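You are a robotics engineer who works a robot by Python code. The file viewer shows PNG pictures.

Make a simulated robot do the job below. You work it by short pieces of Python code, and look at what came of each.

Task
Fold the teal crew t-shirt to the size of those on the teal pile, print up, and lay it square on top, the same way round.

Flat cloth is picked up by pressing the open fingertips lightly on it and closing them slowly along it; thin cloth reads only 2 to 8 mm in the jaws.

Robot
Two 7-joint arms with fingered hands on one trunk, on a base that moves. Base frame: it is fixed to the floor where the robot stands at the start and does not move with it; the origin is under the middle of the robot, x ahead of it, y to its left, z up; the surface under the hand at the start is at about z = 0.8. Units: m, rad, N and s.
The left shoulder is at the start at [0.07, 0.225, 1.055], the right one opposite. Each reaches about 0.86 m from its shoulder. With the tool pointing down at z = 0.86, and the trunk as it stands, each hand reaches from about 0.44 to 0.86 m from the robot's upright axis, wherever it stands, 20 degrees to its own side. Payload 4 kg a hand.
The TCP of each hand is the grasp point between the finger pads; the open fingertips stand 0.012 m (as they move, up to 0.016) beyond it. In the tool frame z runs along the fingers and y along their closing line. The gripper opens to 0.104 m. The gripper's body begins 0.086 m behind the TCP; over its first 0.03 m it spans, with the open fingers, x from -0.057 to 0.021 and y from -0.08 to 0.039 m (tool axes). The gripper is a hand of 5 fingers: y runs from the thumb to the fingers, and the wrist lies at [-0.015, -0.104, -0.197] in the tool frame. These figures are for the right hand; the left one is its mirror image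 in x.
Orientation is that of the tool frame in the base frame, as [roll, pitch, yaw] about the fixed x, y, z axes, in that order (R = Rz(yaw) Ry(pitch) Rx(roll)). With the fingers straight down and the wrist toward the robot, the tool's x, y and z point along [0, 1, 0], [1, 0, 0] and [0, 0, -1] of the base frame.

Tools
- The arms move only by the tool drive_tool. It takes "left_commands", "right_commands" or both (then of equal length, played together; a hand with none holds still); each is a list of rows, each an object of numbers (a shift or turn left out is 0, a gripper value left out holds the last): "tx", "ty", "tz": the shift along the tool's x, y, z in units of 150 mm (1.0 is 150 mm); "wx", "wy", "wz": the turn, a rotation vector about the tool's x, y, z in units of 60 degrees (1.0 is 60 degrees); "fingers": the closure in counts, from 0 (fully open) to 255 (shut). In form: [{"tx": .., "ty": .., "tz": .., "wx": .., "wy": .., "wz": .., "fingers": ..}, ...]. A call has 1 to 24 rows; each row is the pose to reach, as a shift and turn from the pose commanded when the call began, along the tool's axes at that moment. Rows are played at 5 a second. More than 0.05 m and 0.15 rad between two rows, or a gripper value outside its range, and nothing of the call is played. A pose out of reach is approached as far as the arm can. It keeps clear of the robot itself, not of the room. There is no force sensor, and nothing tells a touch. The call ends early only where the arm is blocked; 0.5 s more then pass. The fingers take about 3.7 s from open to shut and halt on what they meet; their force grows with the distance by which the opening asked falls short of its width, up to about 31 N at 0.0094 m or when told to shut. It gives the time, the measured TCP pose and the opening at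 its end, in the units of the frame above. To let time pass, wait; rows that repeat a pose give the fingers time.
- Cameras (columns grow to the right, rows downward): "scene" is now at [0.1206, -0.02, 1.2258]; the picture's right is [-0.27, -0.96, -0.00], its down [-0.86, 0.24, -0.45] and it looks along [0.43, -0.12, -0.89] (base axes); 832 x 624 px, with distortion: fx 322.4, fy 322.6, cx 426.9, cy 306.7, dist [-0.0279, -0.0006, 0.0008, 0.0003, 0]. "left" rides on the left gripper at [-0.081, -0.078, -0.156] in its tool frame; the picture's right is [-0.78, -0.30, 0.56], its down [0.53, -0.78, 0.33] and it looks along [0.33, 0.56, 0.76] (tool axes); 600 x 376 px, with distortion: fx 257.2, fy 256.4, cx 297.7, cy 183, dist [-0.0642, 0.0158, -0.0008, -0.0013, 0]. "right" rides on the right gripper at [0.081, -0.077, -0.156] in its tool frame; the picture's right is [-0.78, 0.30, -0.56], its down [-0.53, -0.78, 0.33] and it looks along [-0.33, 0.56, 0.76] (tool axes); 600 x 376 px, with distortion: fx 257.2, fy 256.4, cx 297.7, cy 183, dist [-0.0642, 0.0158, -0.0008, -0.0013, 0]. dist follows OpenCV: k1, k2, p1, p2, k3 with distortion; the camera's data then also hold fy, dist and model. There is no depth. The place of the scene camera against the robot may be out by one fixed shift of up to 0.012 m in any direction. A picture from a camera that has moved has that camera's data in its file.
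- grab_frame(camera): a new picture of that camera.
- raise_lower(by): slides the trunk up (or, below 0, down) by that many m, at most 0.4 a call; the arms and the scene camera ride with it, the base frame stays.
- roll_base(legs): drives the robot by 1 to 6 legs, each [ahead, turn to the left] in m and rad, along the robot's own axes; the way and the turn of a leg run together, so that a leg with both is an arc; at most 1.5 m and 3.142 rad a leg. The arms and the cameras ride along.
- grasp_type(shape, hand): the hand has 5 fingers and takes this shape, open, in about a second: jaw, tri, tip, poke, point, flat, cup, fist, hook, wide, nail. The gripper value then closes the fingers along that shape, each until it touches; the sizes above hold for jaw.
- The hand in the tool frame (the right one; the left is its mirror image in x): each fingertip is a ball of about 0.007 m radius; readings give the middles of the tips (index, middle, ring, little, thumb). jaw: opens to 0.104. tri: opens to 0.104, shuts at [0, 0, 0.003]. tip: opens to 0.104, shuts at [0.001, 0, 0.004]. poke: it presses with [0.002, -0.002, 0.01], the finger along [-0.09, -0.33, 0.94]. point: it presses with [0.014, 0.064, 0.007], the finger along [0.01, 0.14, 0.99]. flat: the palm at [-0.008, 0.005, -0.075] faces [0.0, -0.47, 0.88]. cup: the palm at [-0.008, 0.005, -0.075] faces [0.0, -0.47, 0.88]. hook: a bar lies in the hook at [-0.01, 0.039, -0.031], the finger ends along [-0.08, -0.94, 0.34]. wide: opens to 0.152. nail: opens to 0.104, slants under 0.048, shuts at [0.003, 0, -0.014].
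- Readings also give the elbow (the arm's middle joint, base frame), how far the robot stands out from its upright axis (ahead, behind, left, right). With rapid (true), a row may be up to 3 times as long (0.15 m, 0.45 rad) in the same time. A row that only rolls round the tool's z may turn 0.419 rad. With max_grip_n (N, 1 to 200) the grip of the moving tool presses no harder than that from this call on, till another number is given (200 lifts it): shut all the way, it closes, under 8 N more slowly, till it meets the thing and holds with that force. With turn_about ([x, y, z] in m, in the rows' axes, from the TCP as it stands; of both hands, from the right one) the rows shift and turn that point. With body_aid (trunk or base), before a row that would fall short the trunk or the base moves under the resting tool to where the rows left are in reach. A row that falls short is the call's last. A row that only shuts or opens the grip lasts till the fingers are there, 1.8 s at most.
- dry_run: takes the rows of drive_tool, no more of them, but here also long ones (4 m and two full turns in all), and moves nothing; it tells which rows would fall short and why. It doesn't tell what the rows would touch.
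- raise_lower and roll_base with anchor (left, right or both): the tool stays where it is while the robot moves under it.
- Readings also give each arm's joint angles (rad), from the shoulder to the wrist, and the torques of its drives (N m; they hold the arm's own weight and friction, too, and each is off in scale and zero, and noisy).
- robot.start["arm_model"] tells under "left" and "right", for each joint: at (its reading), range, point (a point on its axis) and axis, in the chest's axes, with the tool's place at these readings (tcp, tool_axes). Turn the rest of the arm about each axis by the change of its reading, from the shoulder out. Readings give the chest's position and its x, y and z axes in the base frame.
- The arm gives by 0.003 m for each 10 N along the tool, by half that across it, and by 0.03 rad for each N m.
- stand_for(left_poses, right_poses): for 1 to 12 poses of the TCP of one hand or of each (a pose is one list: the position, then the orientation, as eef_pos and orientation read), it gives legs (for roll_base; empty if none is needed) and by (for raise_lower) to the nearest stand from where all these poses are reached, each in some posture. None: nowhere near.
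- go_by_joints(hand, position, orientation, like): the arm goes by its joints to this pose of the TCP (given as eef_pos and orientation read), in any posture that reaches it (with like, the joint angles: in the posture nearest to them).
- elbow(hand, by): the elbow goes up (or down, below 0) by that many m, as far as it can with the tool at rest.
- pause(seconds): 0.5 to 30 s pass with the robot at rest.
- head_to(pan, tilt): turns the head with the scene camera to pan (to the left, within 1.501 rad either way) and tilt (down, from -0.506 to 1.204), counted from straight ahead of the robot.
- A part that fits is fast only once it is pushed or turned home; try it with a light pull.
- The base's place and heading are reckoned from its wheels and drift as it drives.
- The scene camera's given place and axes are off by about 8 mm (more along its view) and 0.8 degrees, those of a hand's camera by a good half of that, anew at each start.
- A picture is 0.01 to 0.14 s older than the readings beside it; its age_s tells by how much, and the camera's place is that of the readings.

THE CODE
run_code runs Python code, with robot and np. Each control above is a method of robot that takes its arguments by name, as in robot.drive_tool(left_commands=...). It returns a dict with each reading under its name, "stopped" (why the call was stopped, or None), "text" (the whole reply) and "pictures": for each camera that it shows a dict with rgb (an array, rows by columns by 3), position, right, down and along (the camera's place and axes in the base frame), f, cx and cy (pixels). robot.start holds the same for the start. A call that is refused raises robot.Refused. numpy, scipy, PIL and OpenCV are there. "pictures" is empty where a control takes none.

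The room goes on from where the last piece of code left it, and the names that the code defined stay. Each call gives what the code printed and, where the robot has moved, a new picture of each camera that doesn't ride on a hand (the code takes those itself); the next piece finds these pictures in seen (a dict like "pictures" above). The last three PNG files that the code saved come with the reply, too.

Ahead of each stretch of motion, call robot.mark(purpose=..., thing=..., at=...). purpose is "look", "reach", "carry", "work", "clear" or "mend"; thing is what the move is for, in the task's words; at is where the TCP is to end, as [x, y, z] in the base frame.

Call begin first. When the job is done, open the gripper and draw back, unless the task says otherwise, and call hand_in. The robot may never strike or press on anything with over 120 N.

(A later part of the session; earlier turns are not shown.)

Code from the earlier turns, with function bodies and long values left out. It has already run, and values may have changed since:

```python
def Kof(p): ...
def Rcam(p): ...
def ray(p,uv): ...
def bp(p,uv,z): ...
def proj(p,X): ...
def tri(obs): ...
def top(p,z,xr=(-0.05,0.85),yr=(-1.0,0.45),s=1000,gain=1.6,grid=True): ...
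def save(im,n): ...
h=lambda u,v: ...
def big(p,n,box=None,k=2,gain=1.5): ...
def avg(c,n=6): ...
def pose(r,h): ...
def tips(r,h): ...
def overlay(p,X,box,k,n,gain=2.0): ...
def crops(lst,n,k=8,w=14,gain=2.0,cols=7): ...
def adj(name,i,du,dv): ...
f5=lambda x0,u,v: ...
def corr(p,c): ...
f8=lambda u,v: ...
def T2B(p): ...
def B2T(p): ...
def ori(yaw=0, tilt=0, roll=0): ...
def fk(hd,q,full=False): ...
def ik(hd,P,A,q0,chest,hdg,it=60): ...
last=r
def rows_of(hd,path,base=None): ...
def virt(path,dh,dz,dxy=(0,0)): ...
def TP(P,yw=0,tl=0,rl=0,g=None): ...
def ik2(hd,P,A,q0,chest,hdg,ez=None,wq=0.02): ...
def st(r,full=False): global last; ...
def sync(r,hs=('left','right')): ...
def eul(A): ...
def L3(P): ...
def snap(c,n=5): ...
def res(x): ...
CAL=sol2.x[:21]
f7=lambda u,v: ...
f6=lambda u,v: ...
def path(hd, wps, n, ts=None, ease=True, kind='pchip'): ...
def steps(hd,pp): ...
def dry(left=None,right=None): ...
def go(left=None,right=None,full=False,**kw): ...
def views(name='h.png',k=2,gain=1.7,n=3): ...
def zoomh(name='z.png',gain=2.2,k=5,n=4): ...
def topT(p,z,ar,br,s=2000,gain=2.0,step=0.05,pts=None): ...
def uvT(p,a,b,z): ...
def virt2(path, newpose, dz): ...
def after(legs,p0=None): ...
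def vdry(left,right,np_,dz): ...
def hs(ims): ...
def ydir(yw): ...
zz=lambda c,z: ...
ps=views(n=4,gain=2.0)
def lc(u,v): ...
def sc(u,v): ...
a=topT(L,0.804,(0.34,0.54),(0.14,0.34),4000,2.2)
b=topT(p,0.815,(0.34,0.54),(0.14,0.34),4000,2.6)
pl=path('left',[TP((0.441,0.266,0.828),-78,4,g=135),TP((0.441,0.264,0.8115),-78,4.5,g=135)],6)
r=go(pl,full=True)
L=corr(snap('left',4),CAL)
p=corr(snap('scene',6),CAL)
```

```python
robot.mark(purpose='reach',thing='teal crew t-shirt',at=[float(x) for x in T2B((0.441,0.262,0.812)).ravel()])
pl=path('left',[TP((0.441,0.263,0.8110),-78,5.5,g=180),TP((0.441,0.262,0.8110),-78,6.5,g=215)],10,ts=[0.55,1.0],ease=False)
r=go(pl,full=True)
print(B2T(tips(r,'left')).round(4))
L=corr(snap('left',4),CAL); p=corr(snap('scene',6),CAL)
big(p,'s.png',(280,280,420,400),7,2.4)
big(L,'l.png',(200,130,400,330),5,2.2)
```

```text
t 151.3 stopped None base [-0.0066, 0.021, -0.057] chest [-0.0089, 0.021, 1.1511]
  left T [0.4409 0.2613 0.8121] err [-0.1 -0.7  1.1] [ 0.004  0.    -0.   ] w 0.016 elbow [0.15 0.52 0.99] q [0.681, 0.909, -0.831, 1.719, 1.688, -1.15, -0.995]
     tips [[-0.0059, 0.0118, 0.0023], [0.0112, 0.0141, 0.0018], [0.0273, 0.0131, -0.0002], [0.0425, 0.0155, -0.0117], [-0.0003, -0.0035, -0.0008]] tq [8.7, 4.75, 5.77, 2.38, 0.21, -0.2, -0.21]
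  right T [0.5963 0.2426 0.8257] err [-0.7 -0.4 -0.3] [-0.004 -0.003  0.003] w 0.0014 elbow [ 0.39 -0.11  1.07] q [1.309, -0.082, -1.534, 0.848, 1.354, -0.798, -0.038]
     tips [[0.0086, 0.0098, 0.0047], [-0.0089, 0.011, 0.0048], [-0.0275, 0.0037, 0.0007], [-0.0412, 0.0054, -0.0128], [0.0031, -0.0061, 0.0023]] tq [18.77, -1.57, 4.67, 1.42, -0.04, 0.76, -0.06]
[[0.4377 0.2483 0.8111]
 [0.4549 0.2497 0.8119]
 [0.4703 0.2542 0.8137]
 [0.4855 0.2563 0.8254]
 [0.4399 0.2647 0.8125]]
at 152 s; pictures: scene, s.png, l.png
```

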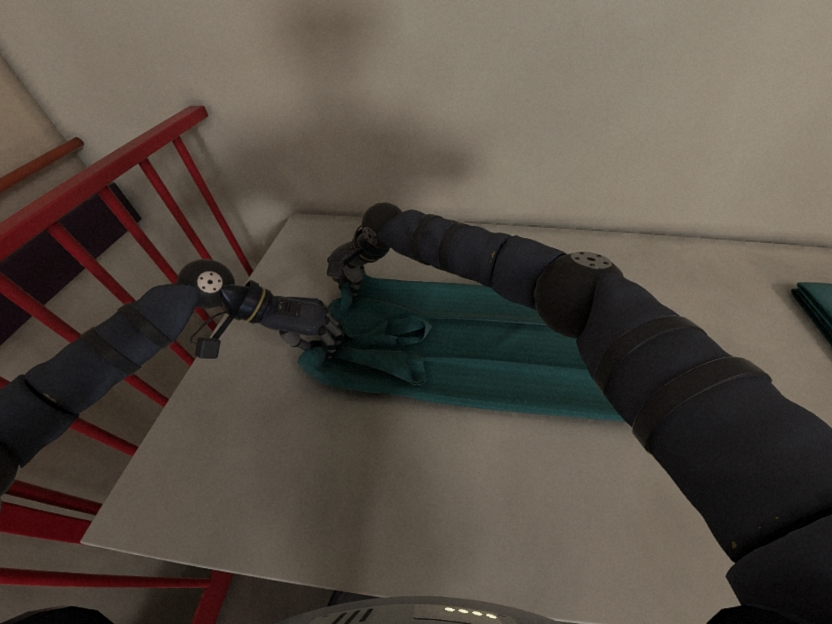

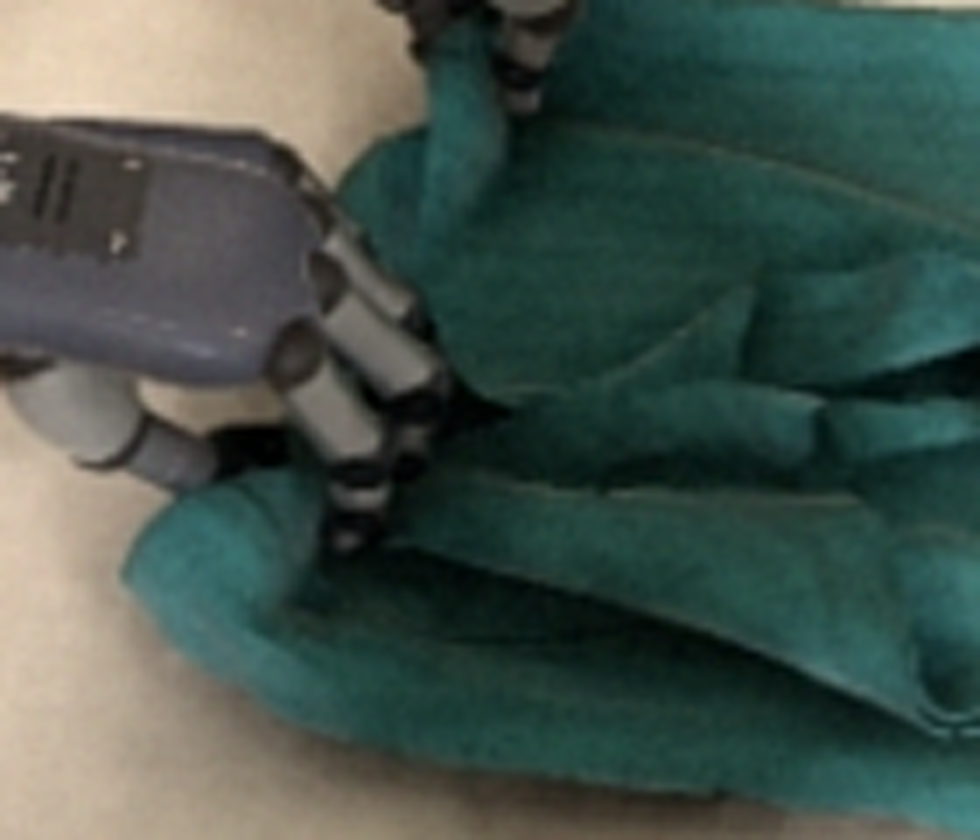

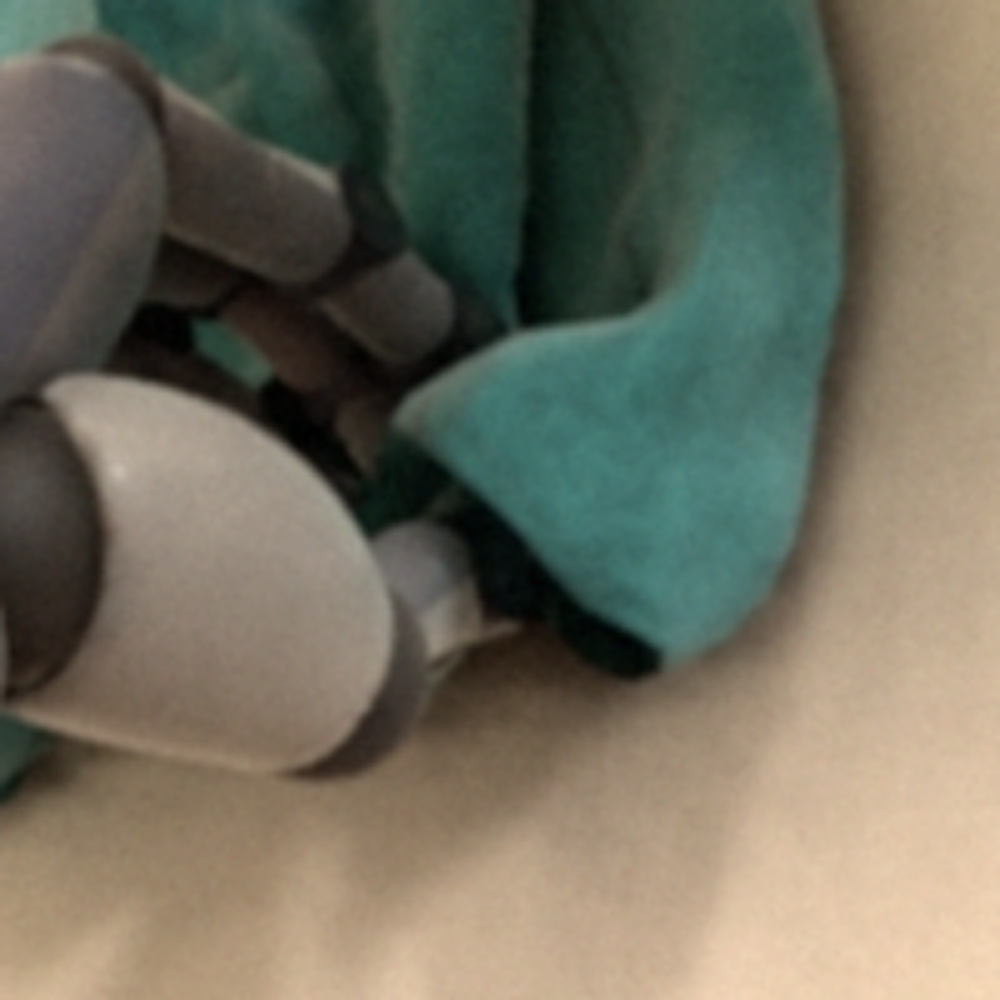

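```python
pl=path('left',[TP((0.441,0.262,0.8130),-78,6,g=240),TP((0.441,0.262,0.8150),-78,5,g=251)],6,ts=[0.6,1.0],ease=False)
pl+= [pl[-1]]
r=go(pl,full=True)
robot.mark(purpose='work',thing='teal crew t-shirt',at=[float(x) for x in T2B((0.418,0.250,0.86)).ravel()])
pl=path('left',[TP((0.432,0.259,0.832),-78,3,g=252),TP((0.420,0.248,0.860),-78,0,g=252)],7)
pr=path('right',[TP((0.597,0.243,0.838),62,0),TP((0.597,0.238,0.860),62,0)],7)
r=go(pl,pr,full=True)
ps=views(n=4,gain=2.0); L,R=ps
p=corr(snap('scene',6),CAL)
big(p,'s.png',(270,250,470,420),6,2.4)
big(L,'l.png',(200,130,400,330),5,2.2)
```

```text
t 154.3 stopped None base [-0.0066, 0.021, -0.057] chest [-0.0087, 0.021, 1.1511]
  left T [0.4405 0.2615 0.8144] err [-0.5 -0.5 -0.6] [ 0.004  0.    -0.   ] w 0.0041 elbow [0.15 0.52 1.  ] q [0.696, 0.908, -0.84, 1.731, 1.662, -1.164, -0.963]
     tips [[-0.0099, 0.0104, 0.0037], [0.0125, 0.0112, 0.0033], [0.0276, 0.0054, -0.0002], [0.043, 0.0085, -0.0118], [-0.0004, 0.0002, 0.0001]] tq [10.53, 4.53, 6.75, 3.37, 0.4, -0.07, -0.13]
  right T [0.5964 0.2426 0.8256] err [-0.6 -0.4 -0.4] [-0.004 -0.003  0.003] w 0.0014 elbow [ 0.39 -0.11  1.07] q [1.309, -0.082, -1.534, 0.848, 1.354, -0.798, -0.038]
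     tips [[0.0086, 0.0098, 0.0047], [-0.0089, 0.011, 0.0048], [-0.0275, 0.0037, 0.0007], [-0.0412, 0.0054, -0.0128], [0.0031, -0.0061, 0.0023]] tq [18.74, -1.61, 4.89, 1.13, -0.02, 0.74, -0.03]
t 156.2 stopped None base [-0.0066, 0.021, -0.057] chest [-0.0081, 0.021, 1.1495]
  left T [0.4204 0.2475 0.8586] err [ 0.4 -0.5 -1.4] [-0.004  0.003  0.001] w 0.0032 elbow [0.16 0.53 1.02] q [0.801, 0.946, -0.878, 1.895, 1.611, -1.234, -0.749]
     tips [[-0.009, 0.01, 0.0041], [0.0119, 0.0122, 0.0047], [0.0272, 0.0051, 0.0002], [0.0423, 0.0075, -0.0123], [0.0008, 0.0011, 0.0006]] tq [10.49, 3.91, 6.65, 3.03, 0.86, -0.32, -0.13]
  right T [0.5963 0.2379 0.8587] err [-0.7 -0.1 -1.3] [-0.004 -0.002  0.003] w 0.0014 elbow [ 0.4  -0.13  1.09] q [1.375, -0.044, -1.541, 0.929, 1.382, -0.841, 0.009]
     tips [[0.0086, 0.0098, 0.0047], [-0.0089, 0.011, 0.0048], [-0.0275, 0.0037, 0.0007], [-0.0412, 0.0054, -0.0128], [0.0031, -0.0061, 0.0023]] tq [20.81, -0.75, 6.1, 0.36, -0.35, 0.97, -0.13]
at 156 s; pictures: scene, h.png, s.png, l.png
```

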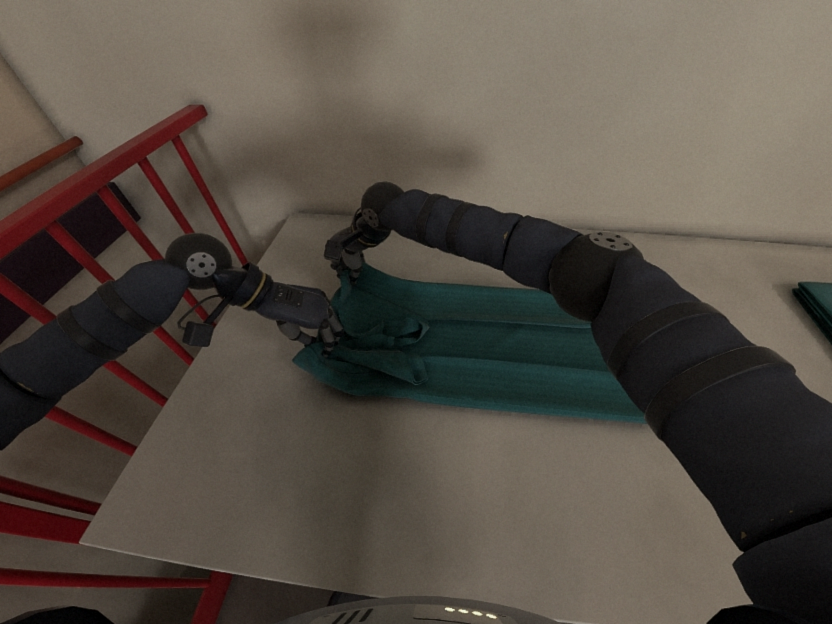

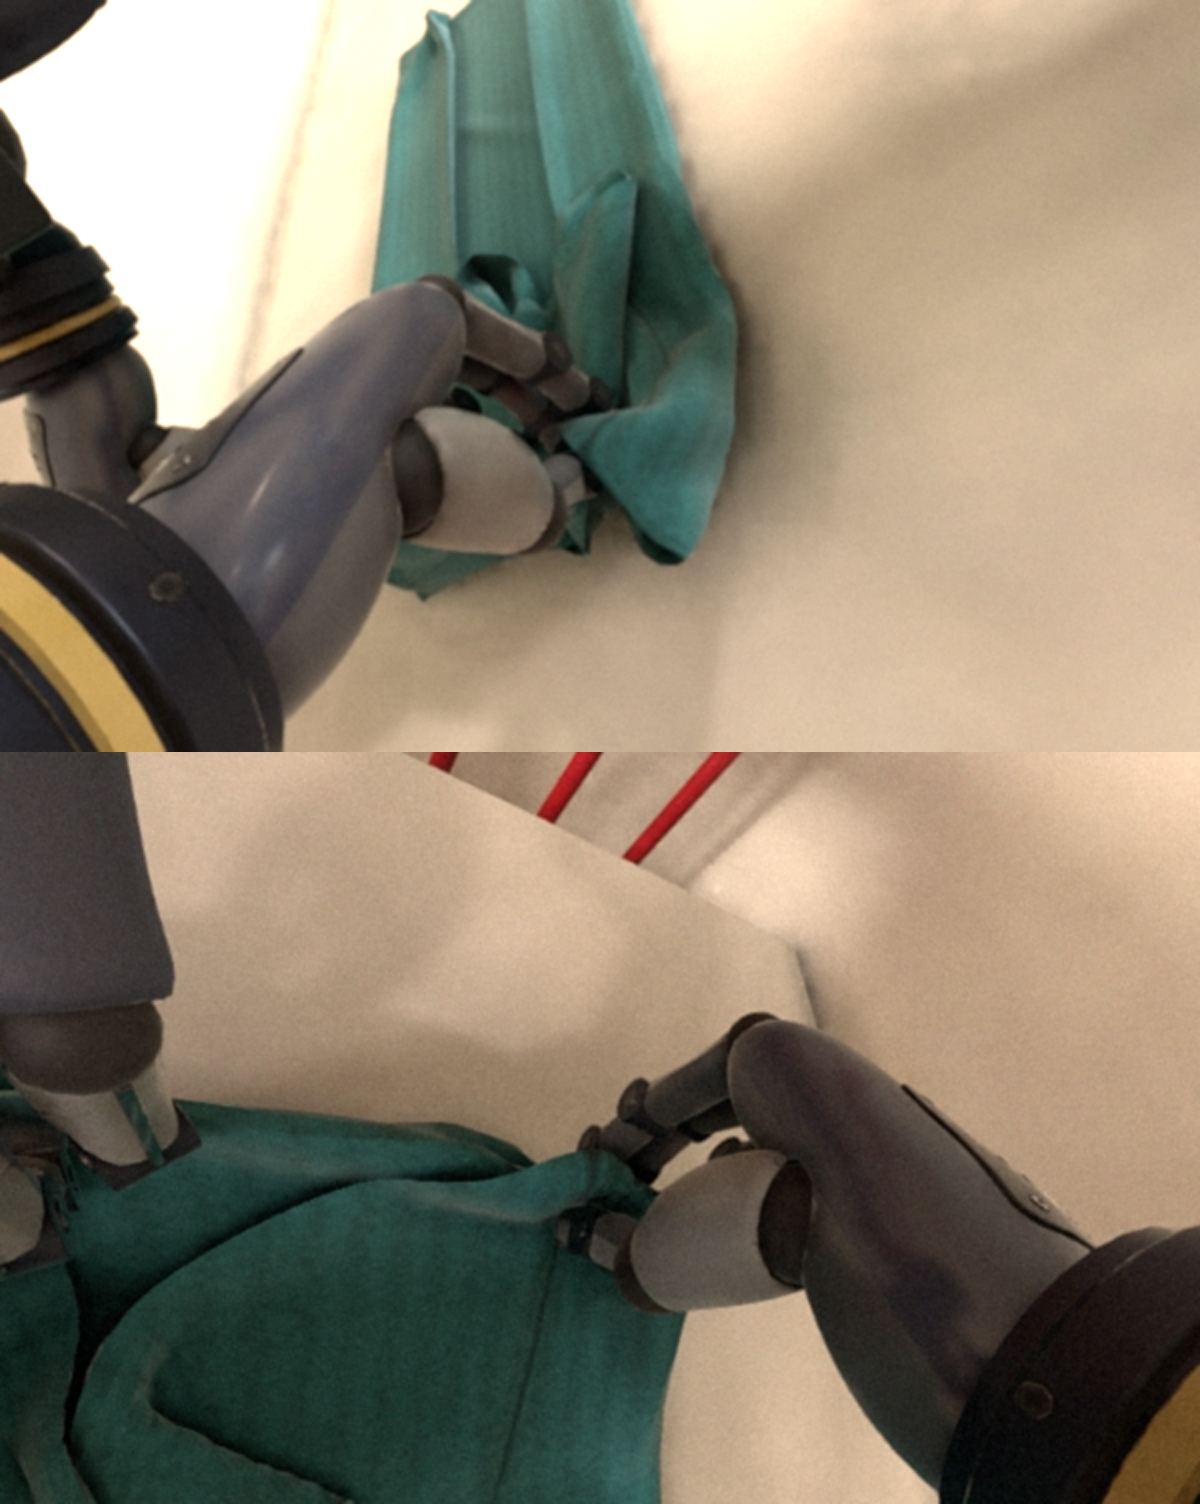

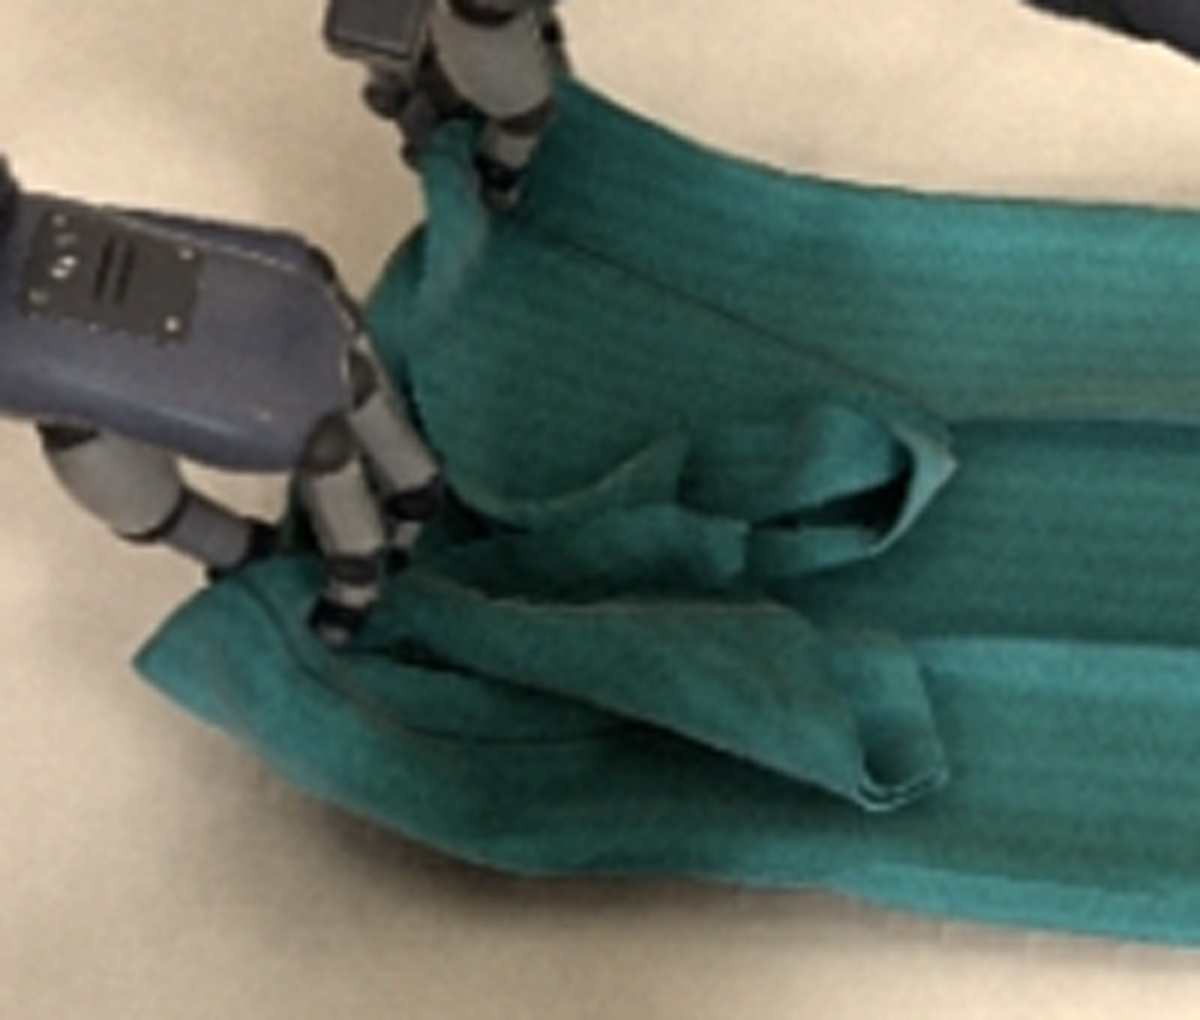

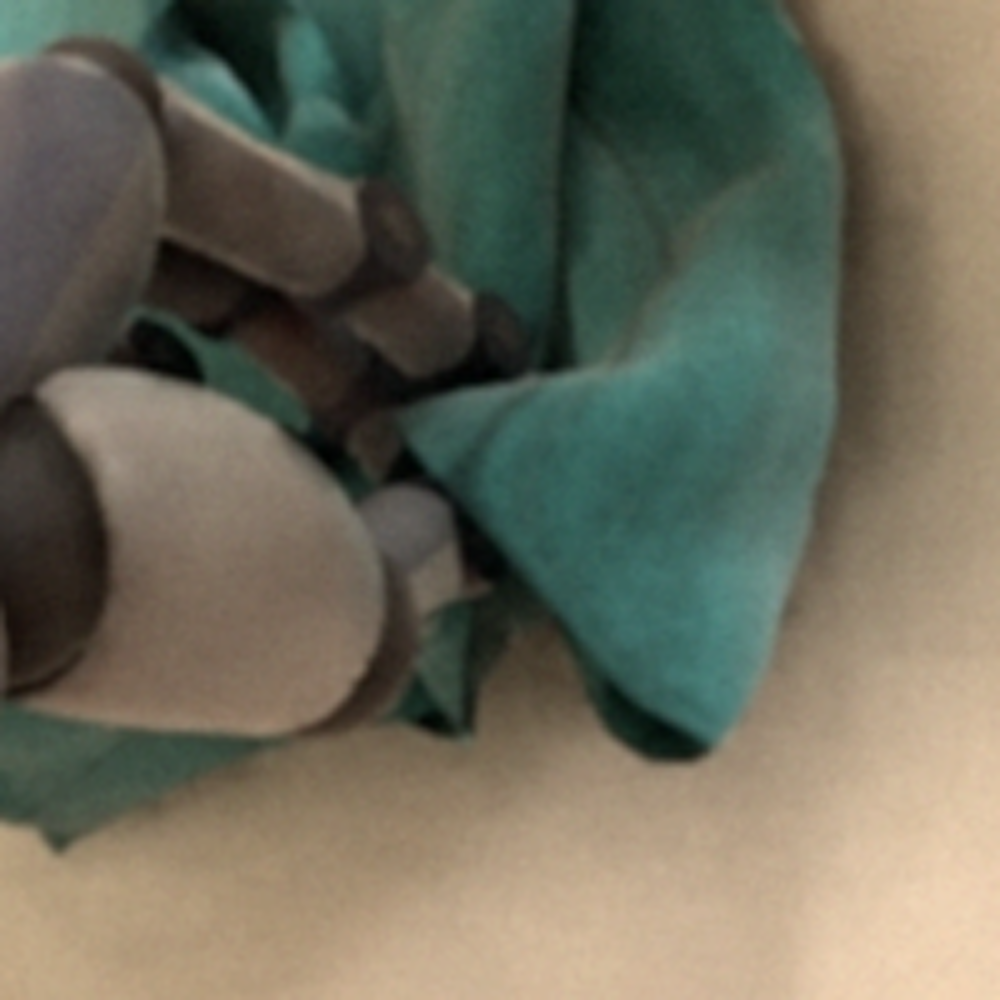

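```python
for z in (0.803,0.825,0.85):
    print(z)
    print(' R',[B2T(bp(R,h(u,v-752),z))[0][:2].round(3) for u,v in [(180,1100),(300,1112),(450,1123),(520,1155)]])
    print(' L',[B2T(bp(L,h(u,v),z))[0][:2].round(3) for u,v in [(500,557),(460,577),(428,600),(390,583),(588,553)]])
    print(' S',[B2T(bp(p,(270+(u+.5)/6-.5,250+(v+.5)/6-.5),z))[0][:2].round(3) for u,v in [(420,225),(385,265),(367,310),(293,490),(283,530)]])
print(B2T(L['position']),B2T(R['position']),B2T(p['position']))
# hem
a=topT(L,0.806,(0.30,0.72),(-0.5,0.1),1600,1.7)
save(a,'t.png')
```

```text
0.803
 R [array([0.469, 0.285]), array([0.506, 0.286]), array([0.566, 0.288]), array([0.599, 0.276])]
 L [array([0.522, 0.259]), array([0.553, 0.264]), array([0.58 , 0.272]), array([0.615, 0.257]), array([0.466, 0.268])]
 S [array([0.622, 0.283]), array([0.6 , 0.29]), array([0.578, 0.29 ]), array([0.496, 0.291]), array([0.479, 0.289])]
0.825
 R [array([0.471, 0.277]), array([0.505, 0.278]), array([0.558, 0.28 ]), array([0.588, 0.269])]
 L [array([0.502, 0.264]), array([0.529, 0.269]), array([0.553, 0.276]), array([0.585, 0.262]), array([0.452, 0.272])]
 S [array([0.602, 0.272]), array([0.581, 0.279]), array([0.559, 0.279]), array([0.481, 0.279]), array([0.465, 0.277])]
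0.85
 R [array([0.474, 0.268]), array([0.503, 0.268]), array([0.549, 0.27 ]), array([0.575, 0.261])]
 L [array([0.479, 0.27 ]), array([0.503, 0.274]), array([0.523, 0.28 ]), array([0.551, 0.268]), array([0.435, 0.277])]
 S [array([0.578, 0.26 ]), array([0.559, 0.267]), array([0.538, 0.267]), array([0.463, 0.267]), array([0.448, 0.265])]
[0.3248 0.3079 1.0155] [0.4906 0.2082 1.0121] [0.1337 0.0261 1.3273]
at 156 s; pictures: t.png
```

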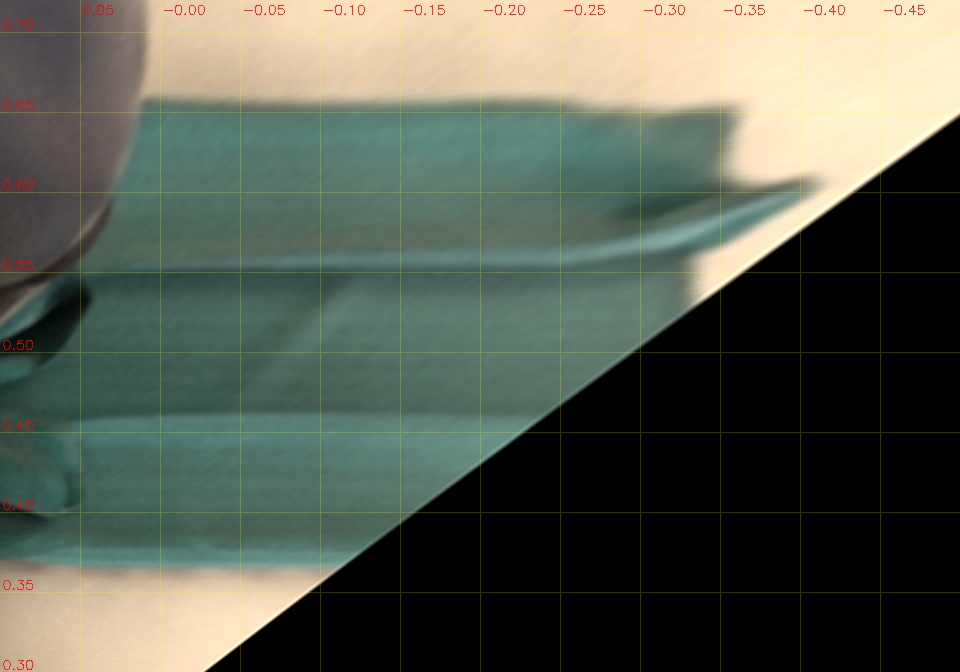

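```python
pl=path('left',[TP((0.420,0.13,0.965),-74,-2),TP((0.420,-0.035,1.07),-70,-5)],16)
pr=path('right',[TP((0.597,0.125,0.965),60,4),TP((0.597,-0.04,1.07),57,9)],16)
dry(pl,pr)
```

```text
every row is in reach
left max step [0.027 0.013]
right max step [0.027 0.014]
at 156 s; pictures: scene
```

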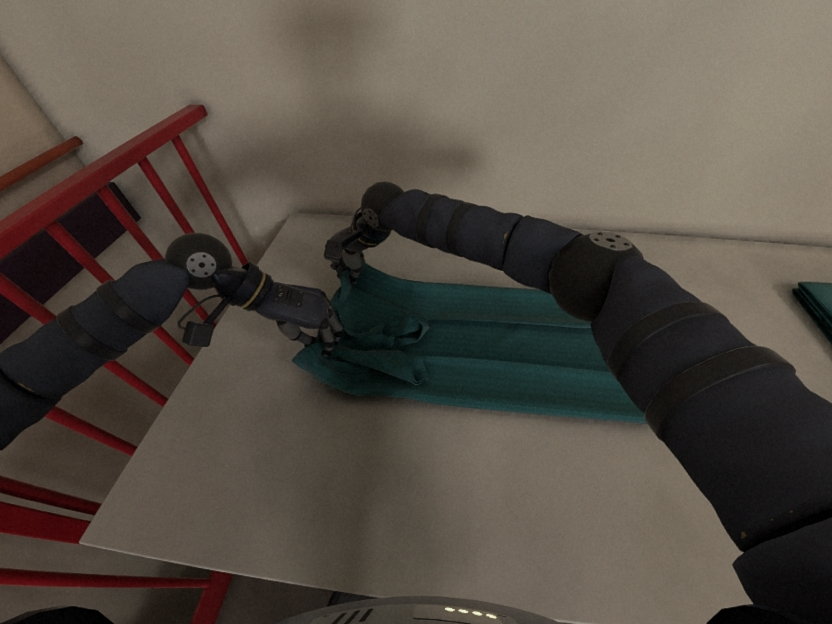

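```python
robot.mark(purpose='work',thing='teal crew t-shirt',at=[float(x) for x in T2B((0.42,-0.035,1.07)).ravel()])
r=go(pl,pr,full=True)
ps=views(n=4,gain=2.0); L,R=ps
p=corr(snap('scene',6),CAL)
big(p,'s.png',(330,150,780,500),3,2.2)
```

```text
t 159.9 stopped None base [-0.0066, 0.021, -0.057] chest [-0.0082, 0.0205, 1.1509]
  left T [ 0.422  -0.0357  1.0691] err [ 2.  -0.7 -0.9] [0.001 0.003 0.   ] w 0.0032 elbow [0.35 0.31 1.12] q [1.436, 0.131, -1.03, 1.745, 1.401, -1.56, 0.197]
     tips [[-0.009, 0.01, 0.0041], [0.0119, 0.0122, 0.0047], [0.0271, 0.0058, 0.0013], [0.0423, 0.0075, -0.0123], [0.0008, 0.0011, 0.0006]] tq [14.36, -1.93, 7.26, 1.82, 0.24, 0.35, -0.02]
  right T [ 0.5964 -0.0402  1.0695] err [-0.6 -0.2 -0.5] [-0.002 -0.002  0.005] w 0.0014 elbow [ 0.35 -0.39  1.16] q [1.592, 0.808, -1.302, 1.648, 1.639, -1.051, -0.044]
     tips [[0.0086, 0.0098, 0.0047], [-0.009, 0.0122, 0.0053], [-0.028, 0.0044, 0.001], [-0.0412, 0.0054, -0.0128], [0.0031, -0.0061, 0.0023]] tq [16.63, -0.28, 7.89, -0.93, -0.37, 1.28, -0.12]
at 161 s; pictures: scene, h.png, s.png
```

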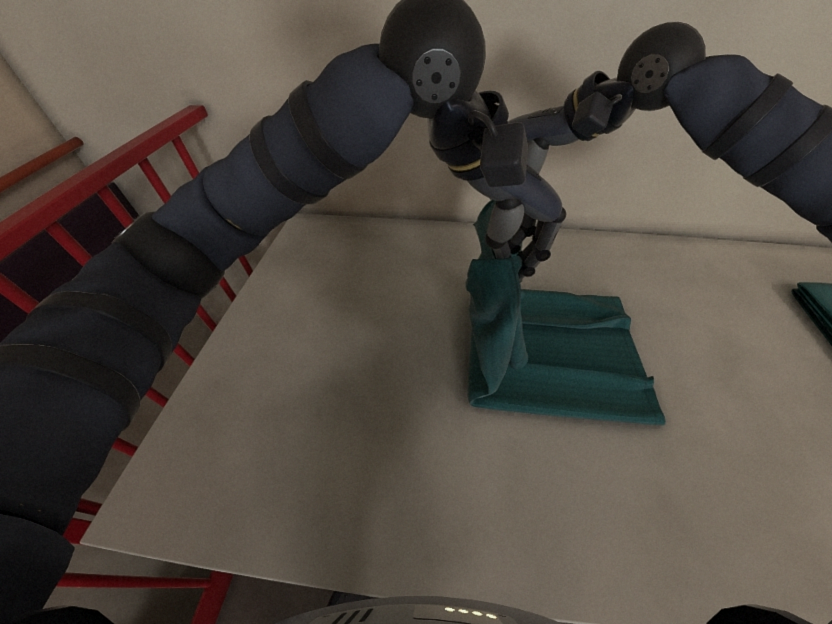

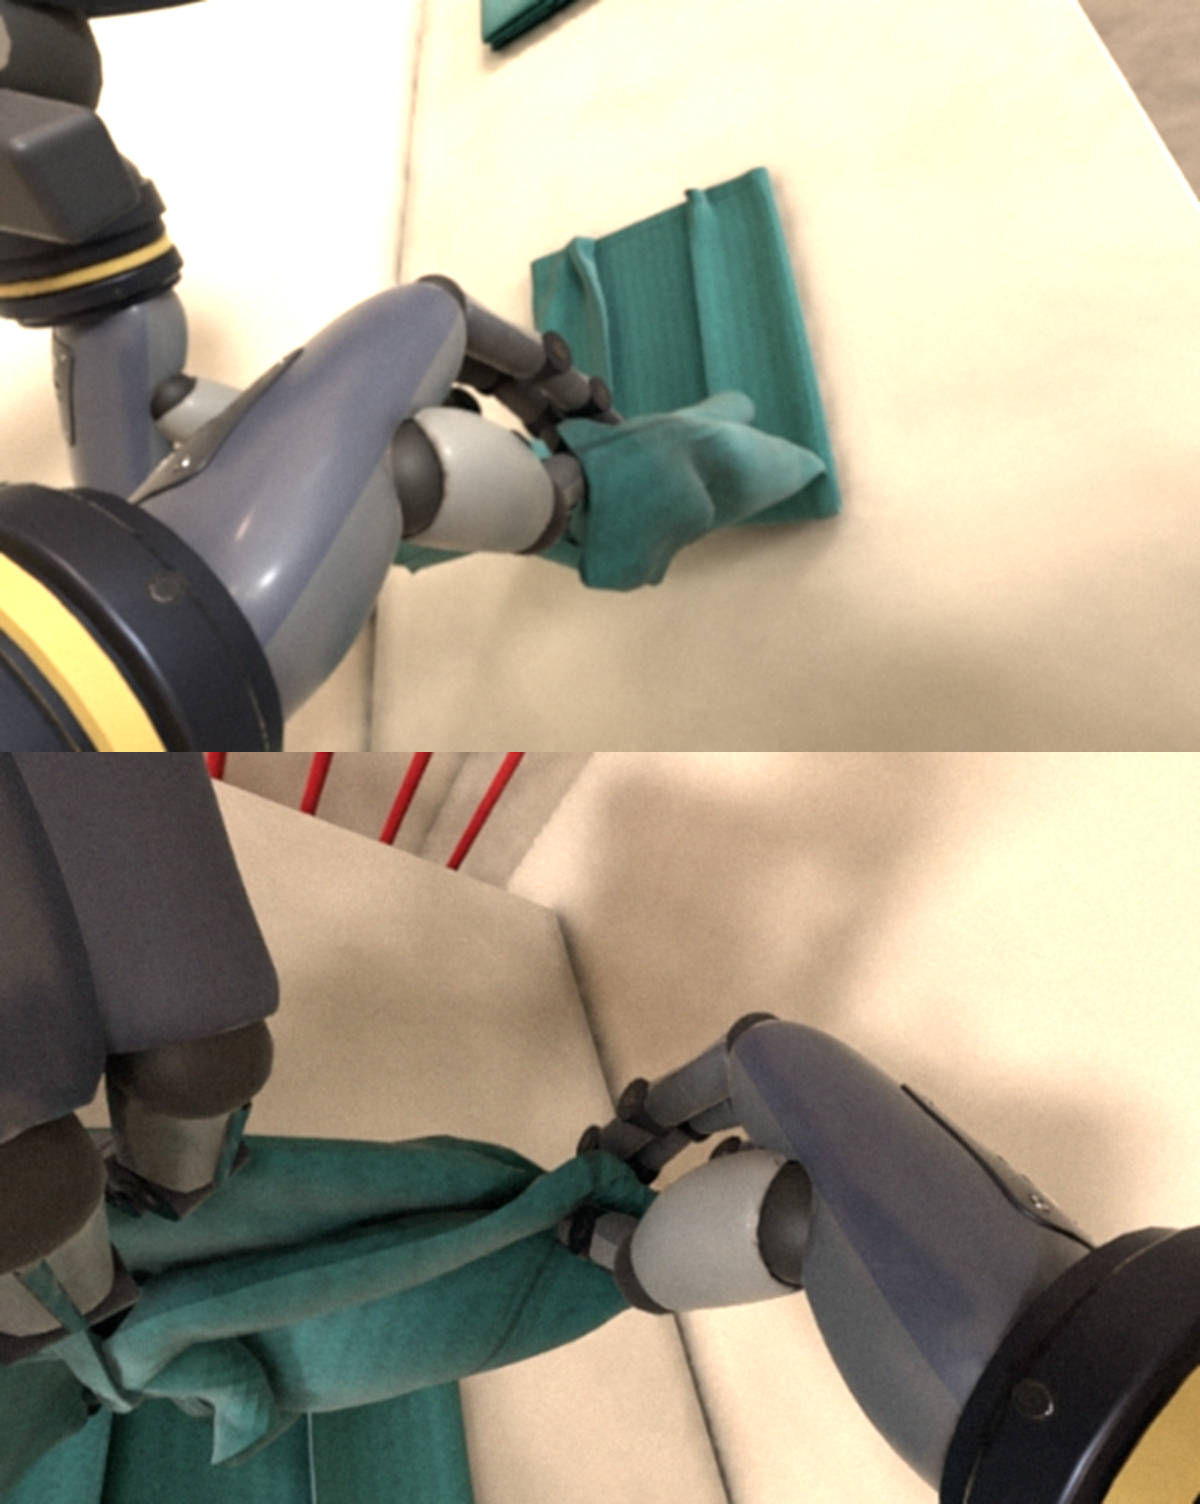

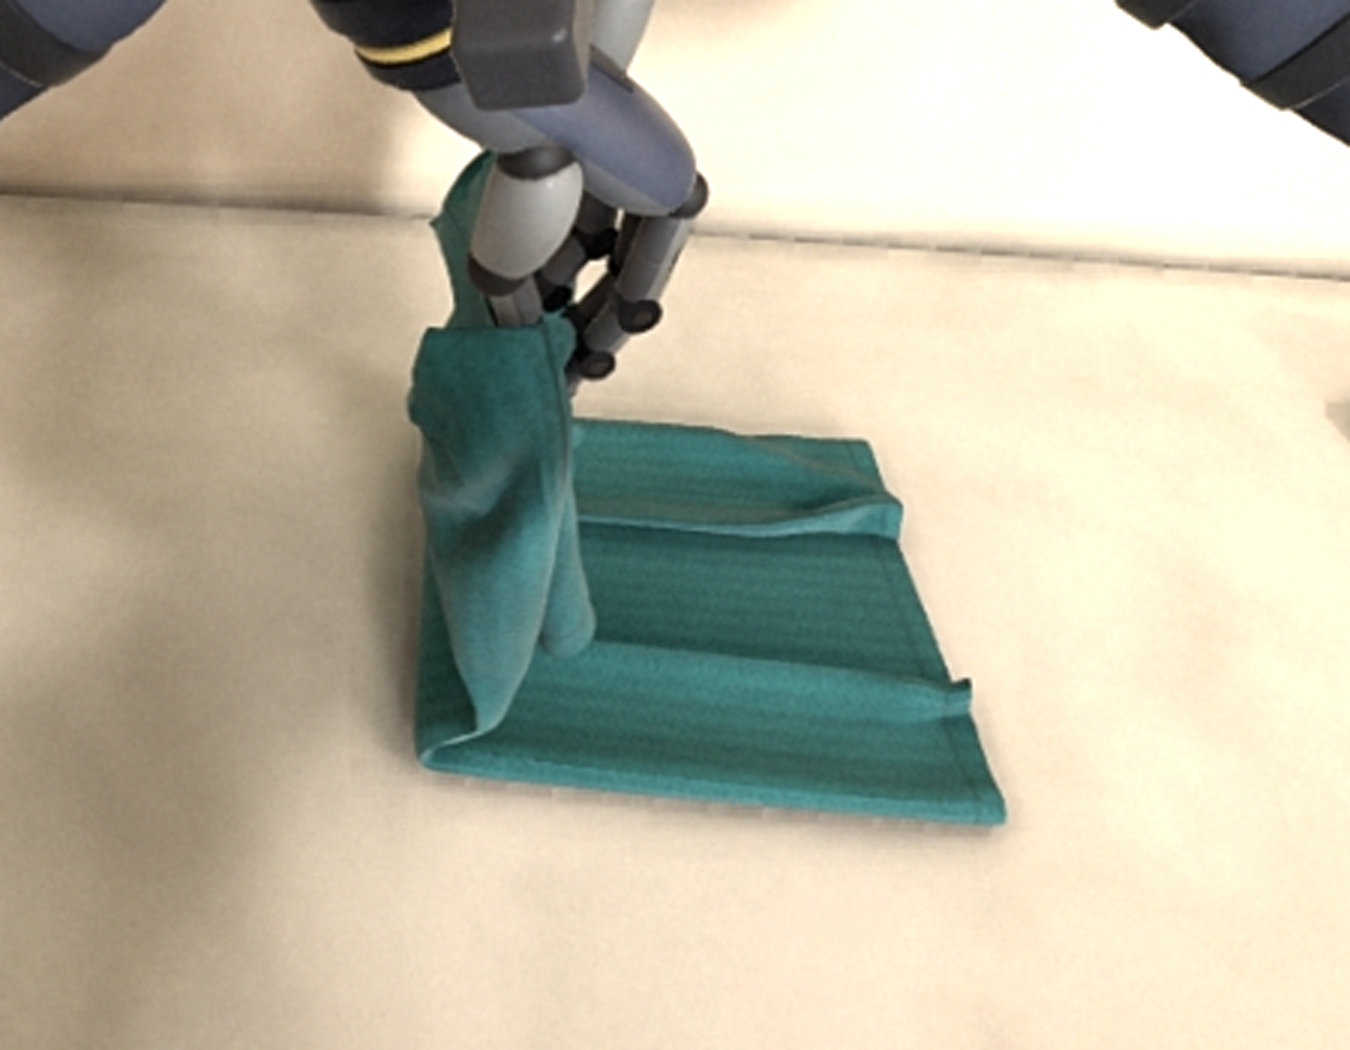

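```python
def s3(u,v): return (330+(u+.5)/3-.5,150+(v+.5)/3-.5)
for nm,uv,z in [('hem near',(1004,822),0.803),('hem mid',(925,610),0.803),('hem far',(866,440),0.808),('bend near',(420,765),0.808),('bend',(420,600),0.808),('far edge',(600,420),0.812),('near edge',(700,800),0.805)]:
    print(nm,B2T(bp(p,s3(*uv),z)).round(3))
for nm,uv,z in [('hem near',(765,168),0.805),('hem mid',(640,220),0.803),('hem far',(531,262),0.808),('bend near',(840,512),0.808)]:
    print('L',nm,B2T(bp(L,h(*uv),z)).round(3))
for nm,ul,us in [('edge kink',(824,468),(478,730)),('cuff',(752,408),(590,640)),('corner',(585,585),(427,328))]:
    o=tri([(L,h(*ul)),(p,s3(*us))]); print(nm,o)
np_=after([[0,-0.45]])
pl=path('left',[TP((0.420,-0.20,0.96),-68,-9),TP((0.420,-0.335,0.84),-66,-12)],16)
pr=path('right',[TP((0.597,-0.205,0.96),56,14),TP((0.597,-0.34,0.84),55,18)],16)
vdry(pl,pr,np_,0)
```

```text
hem near [[ 0.371 -0.34   0.803]]
hem mid [[ 0.51  -0.339  0.803]]
hem far [[ 0.654 -0.339  0.808]]
bend near [[ 0.37  -0.018  0.808]]
bend [[ 0.481 -0.015  0.808]]
far edge [[ 0.65  -0.144  0.812]]
near edge [[ 0.367 -0.173  0.805]]
L hem near [[ 0.371 -0.339  0.805]]
L hem mid [[ 0.507 -0.339  0.803]]
L hem far [[ 0.652 -0.339  0.808]]
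L bend near [[ 0.373 -0.019  0.808]]
edge kink (array([ 0.3584, -0.1082,  0.8546]), [0.0016, 0.0016])
cuff (array([ 0.3798, -0.1567,  0.9047]), [0.0038, 0.0038])
corner (array([ 0.4153, -0.0656,  1.0846]), [0.0001, 0.0001])
every row is in reach
at 161 s; pictures: scene
```

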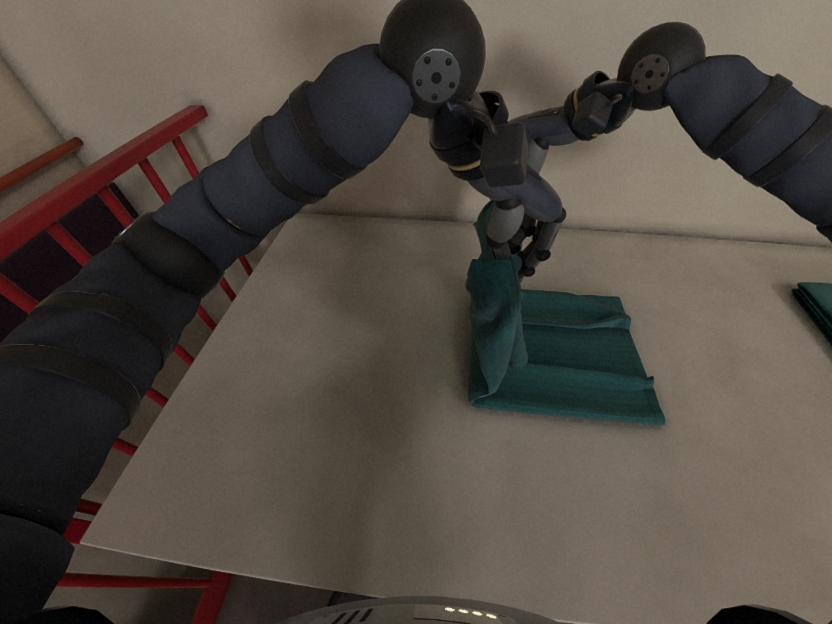

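```python
robot.mark(purpose='work',thing='teal crew t-shirt',at=[float(x) for x in T2B((0.42,-0.235,0.855)).ravel()])
r=robot.roll_base(legs=[[0,-0.42]],anchor='both'); st(r); 
print(r['text'][:300])
```

```text
t 165.5 stopped None base [-0.0092, 0.0211, -0.463] chest [-0.0085, 0.0214, 1.1493]
  left T [ 0.4225 -0.0281  1.0684] err [ 2.5  6.9 -1.6] [-0.004  0.002  0.015] w 0.0032 elbow [0.43 0.32 1.1 ] q [1.34, 0.639, -0.853, 2.117, 1.443, -1.658, 0.443]
  right T [ 0.5968 -0.0292  1.0695] err [-0.2 10.8 -0.5] [0.    0.002 0.021] w 0.0014 elbow [ 0.3  -0.33  1.17] q [1.616, 0.129, -1.309, 1.136, 1.745, -1.066, -0.333]
time: 165.5
left_eef_pos: [0.4114, -0.1001, 1.0684]
left_orientation: [-3.058, 0.003, 0.192]
left_gripper_width: 0.0032
left_shape: jaw
left_fingertips: [[-0.009, 0.01, 0.0041], [0.0119, 0.0122, 0.0047], [0.0271, 0.0058, 0.0013], [0.0423, 0.0075, -0.0123], [0.0008, 0.0011, 0.0006]]
left_joint angles
at 166 s; pictures: scene
```

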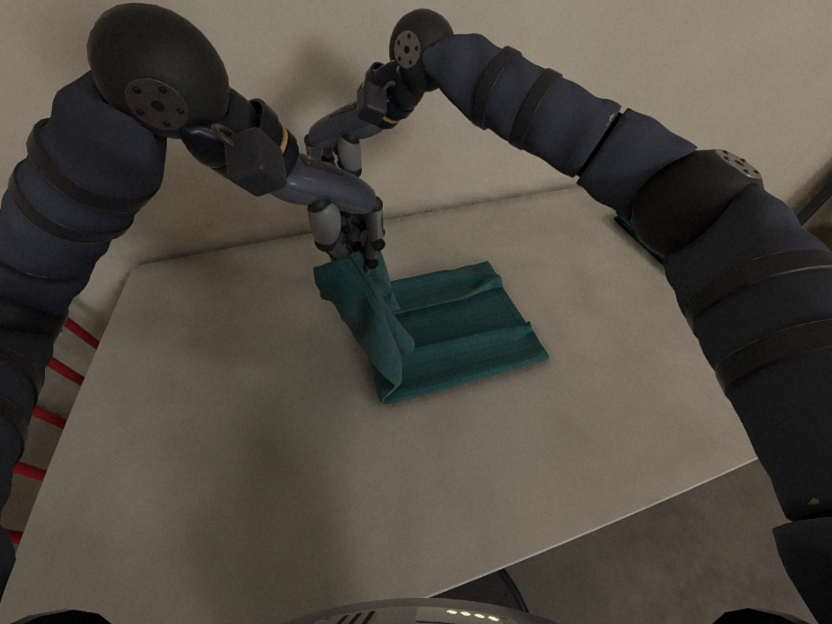

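```python
sync(r)
p=corr(snap('scene',6),CAL); ps=views(n=4,gain=1.8); L,R=ps
save(topT(p,0.804,(0.28,0.72),(-0.42,0.12),2000,2.0),'t.png')
big(p,'s.png',(290,190,590,430),4,2.2)
```

```text
at 166 s; pictures: h.png, t.png, s.png
```

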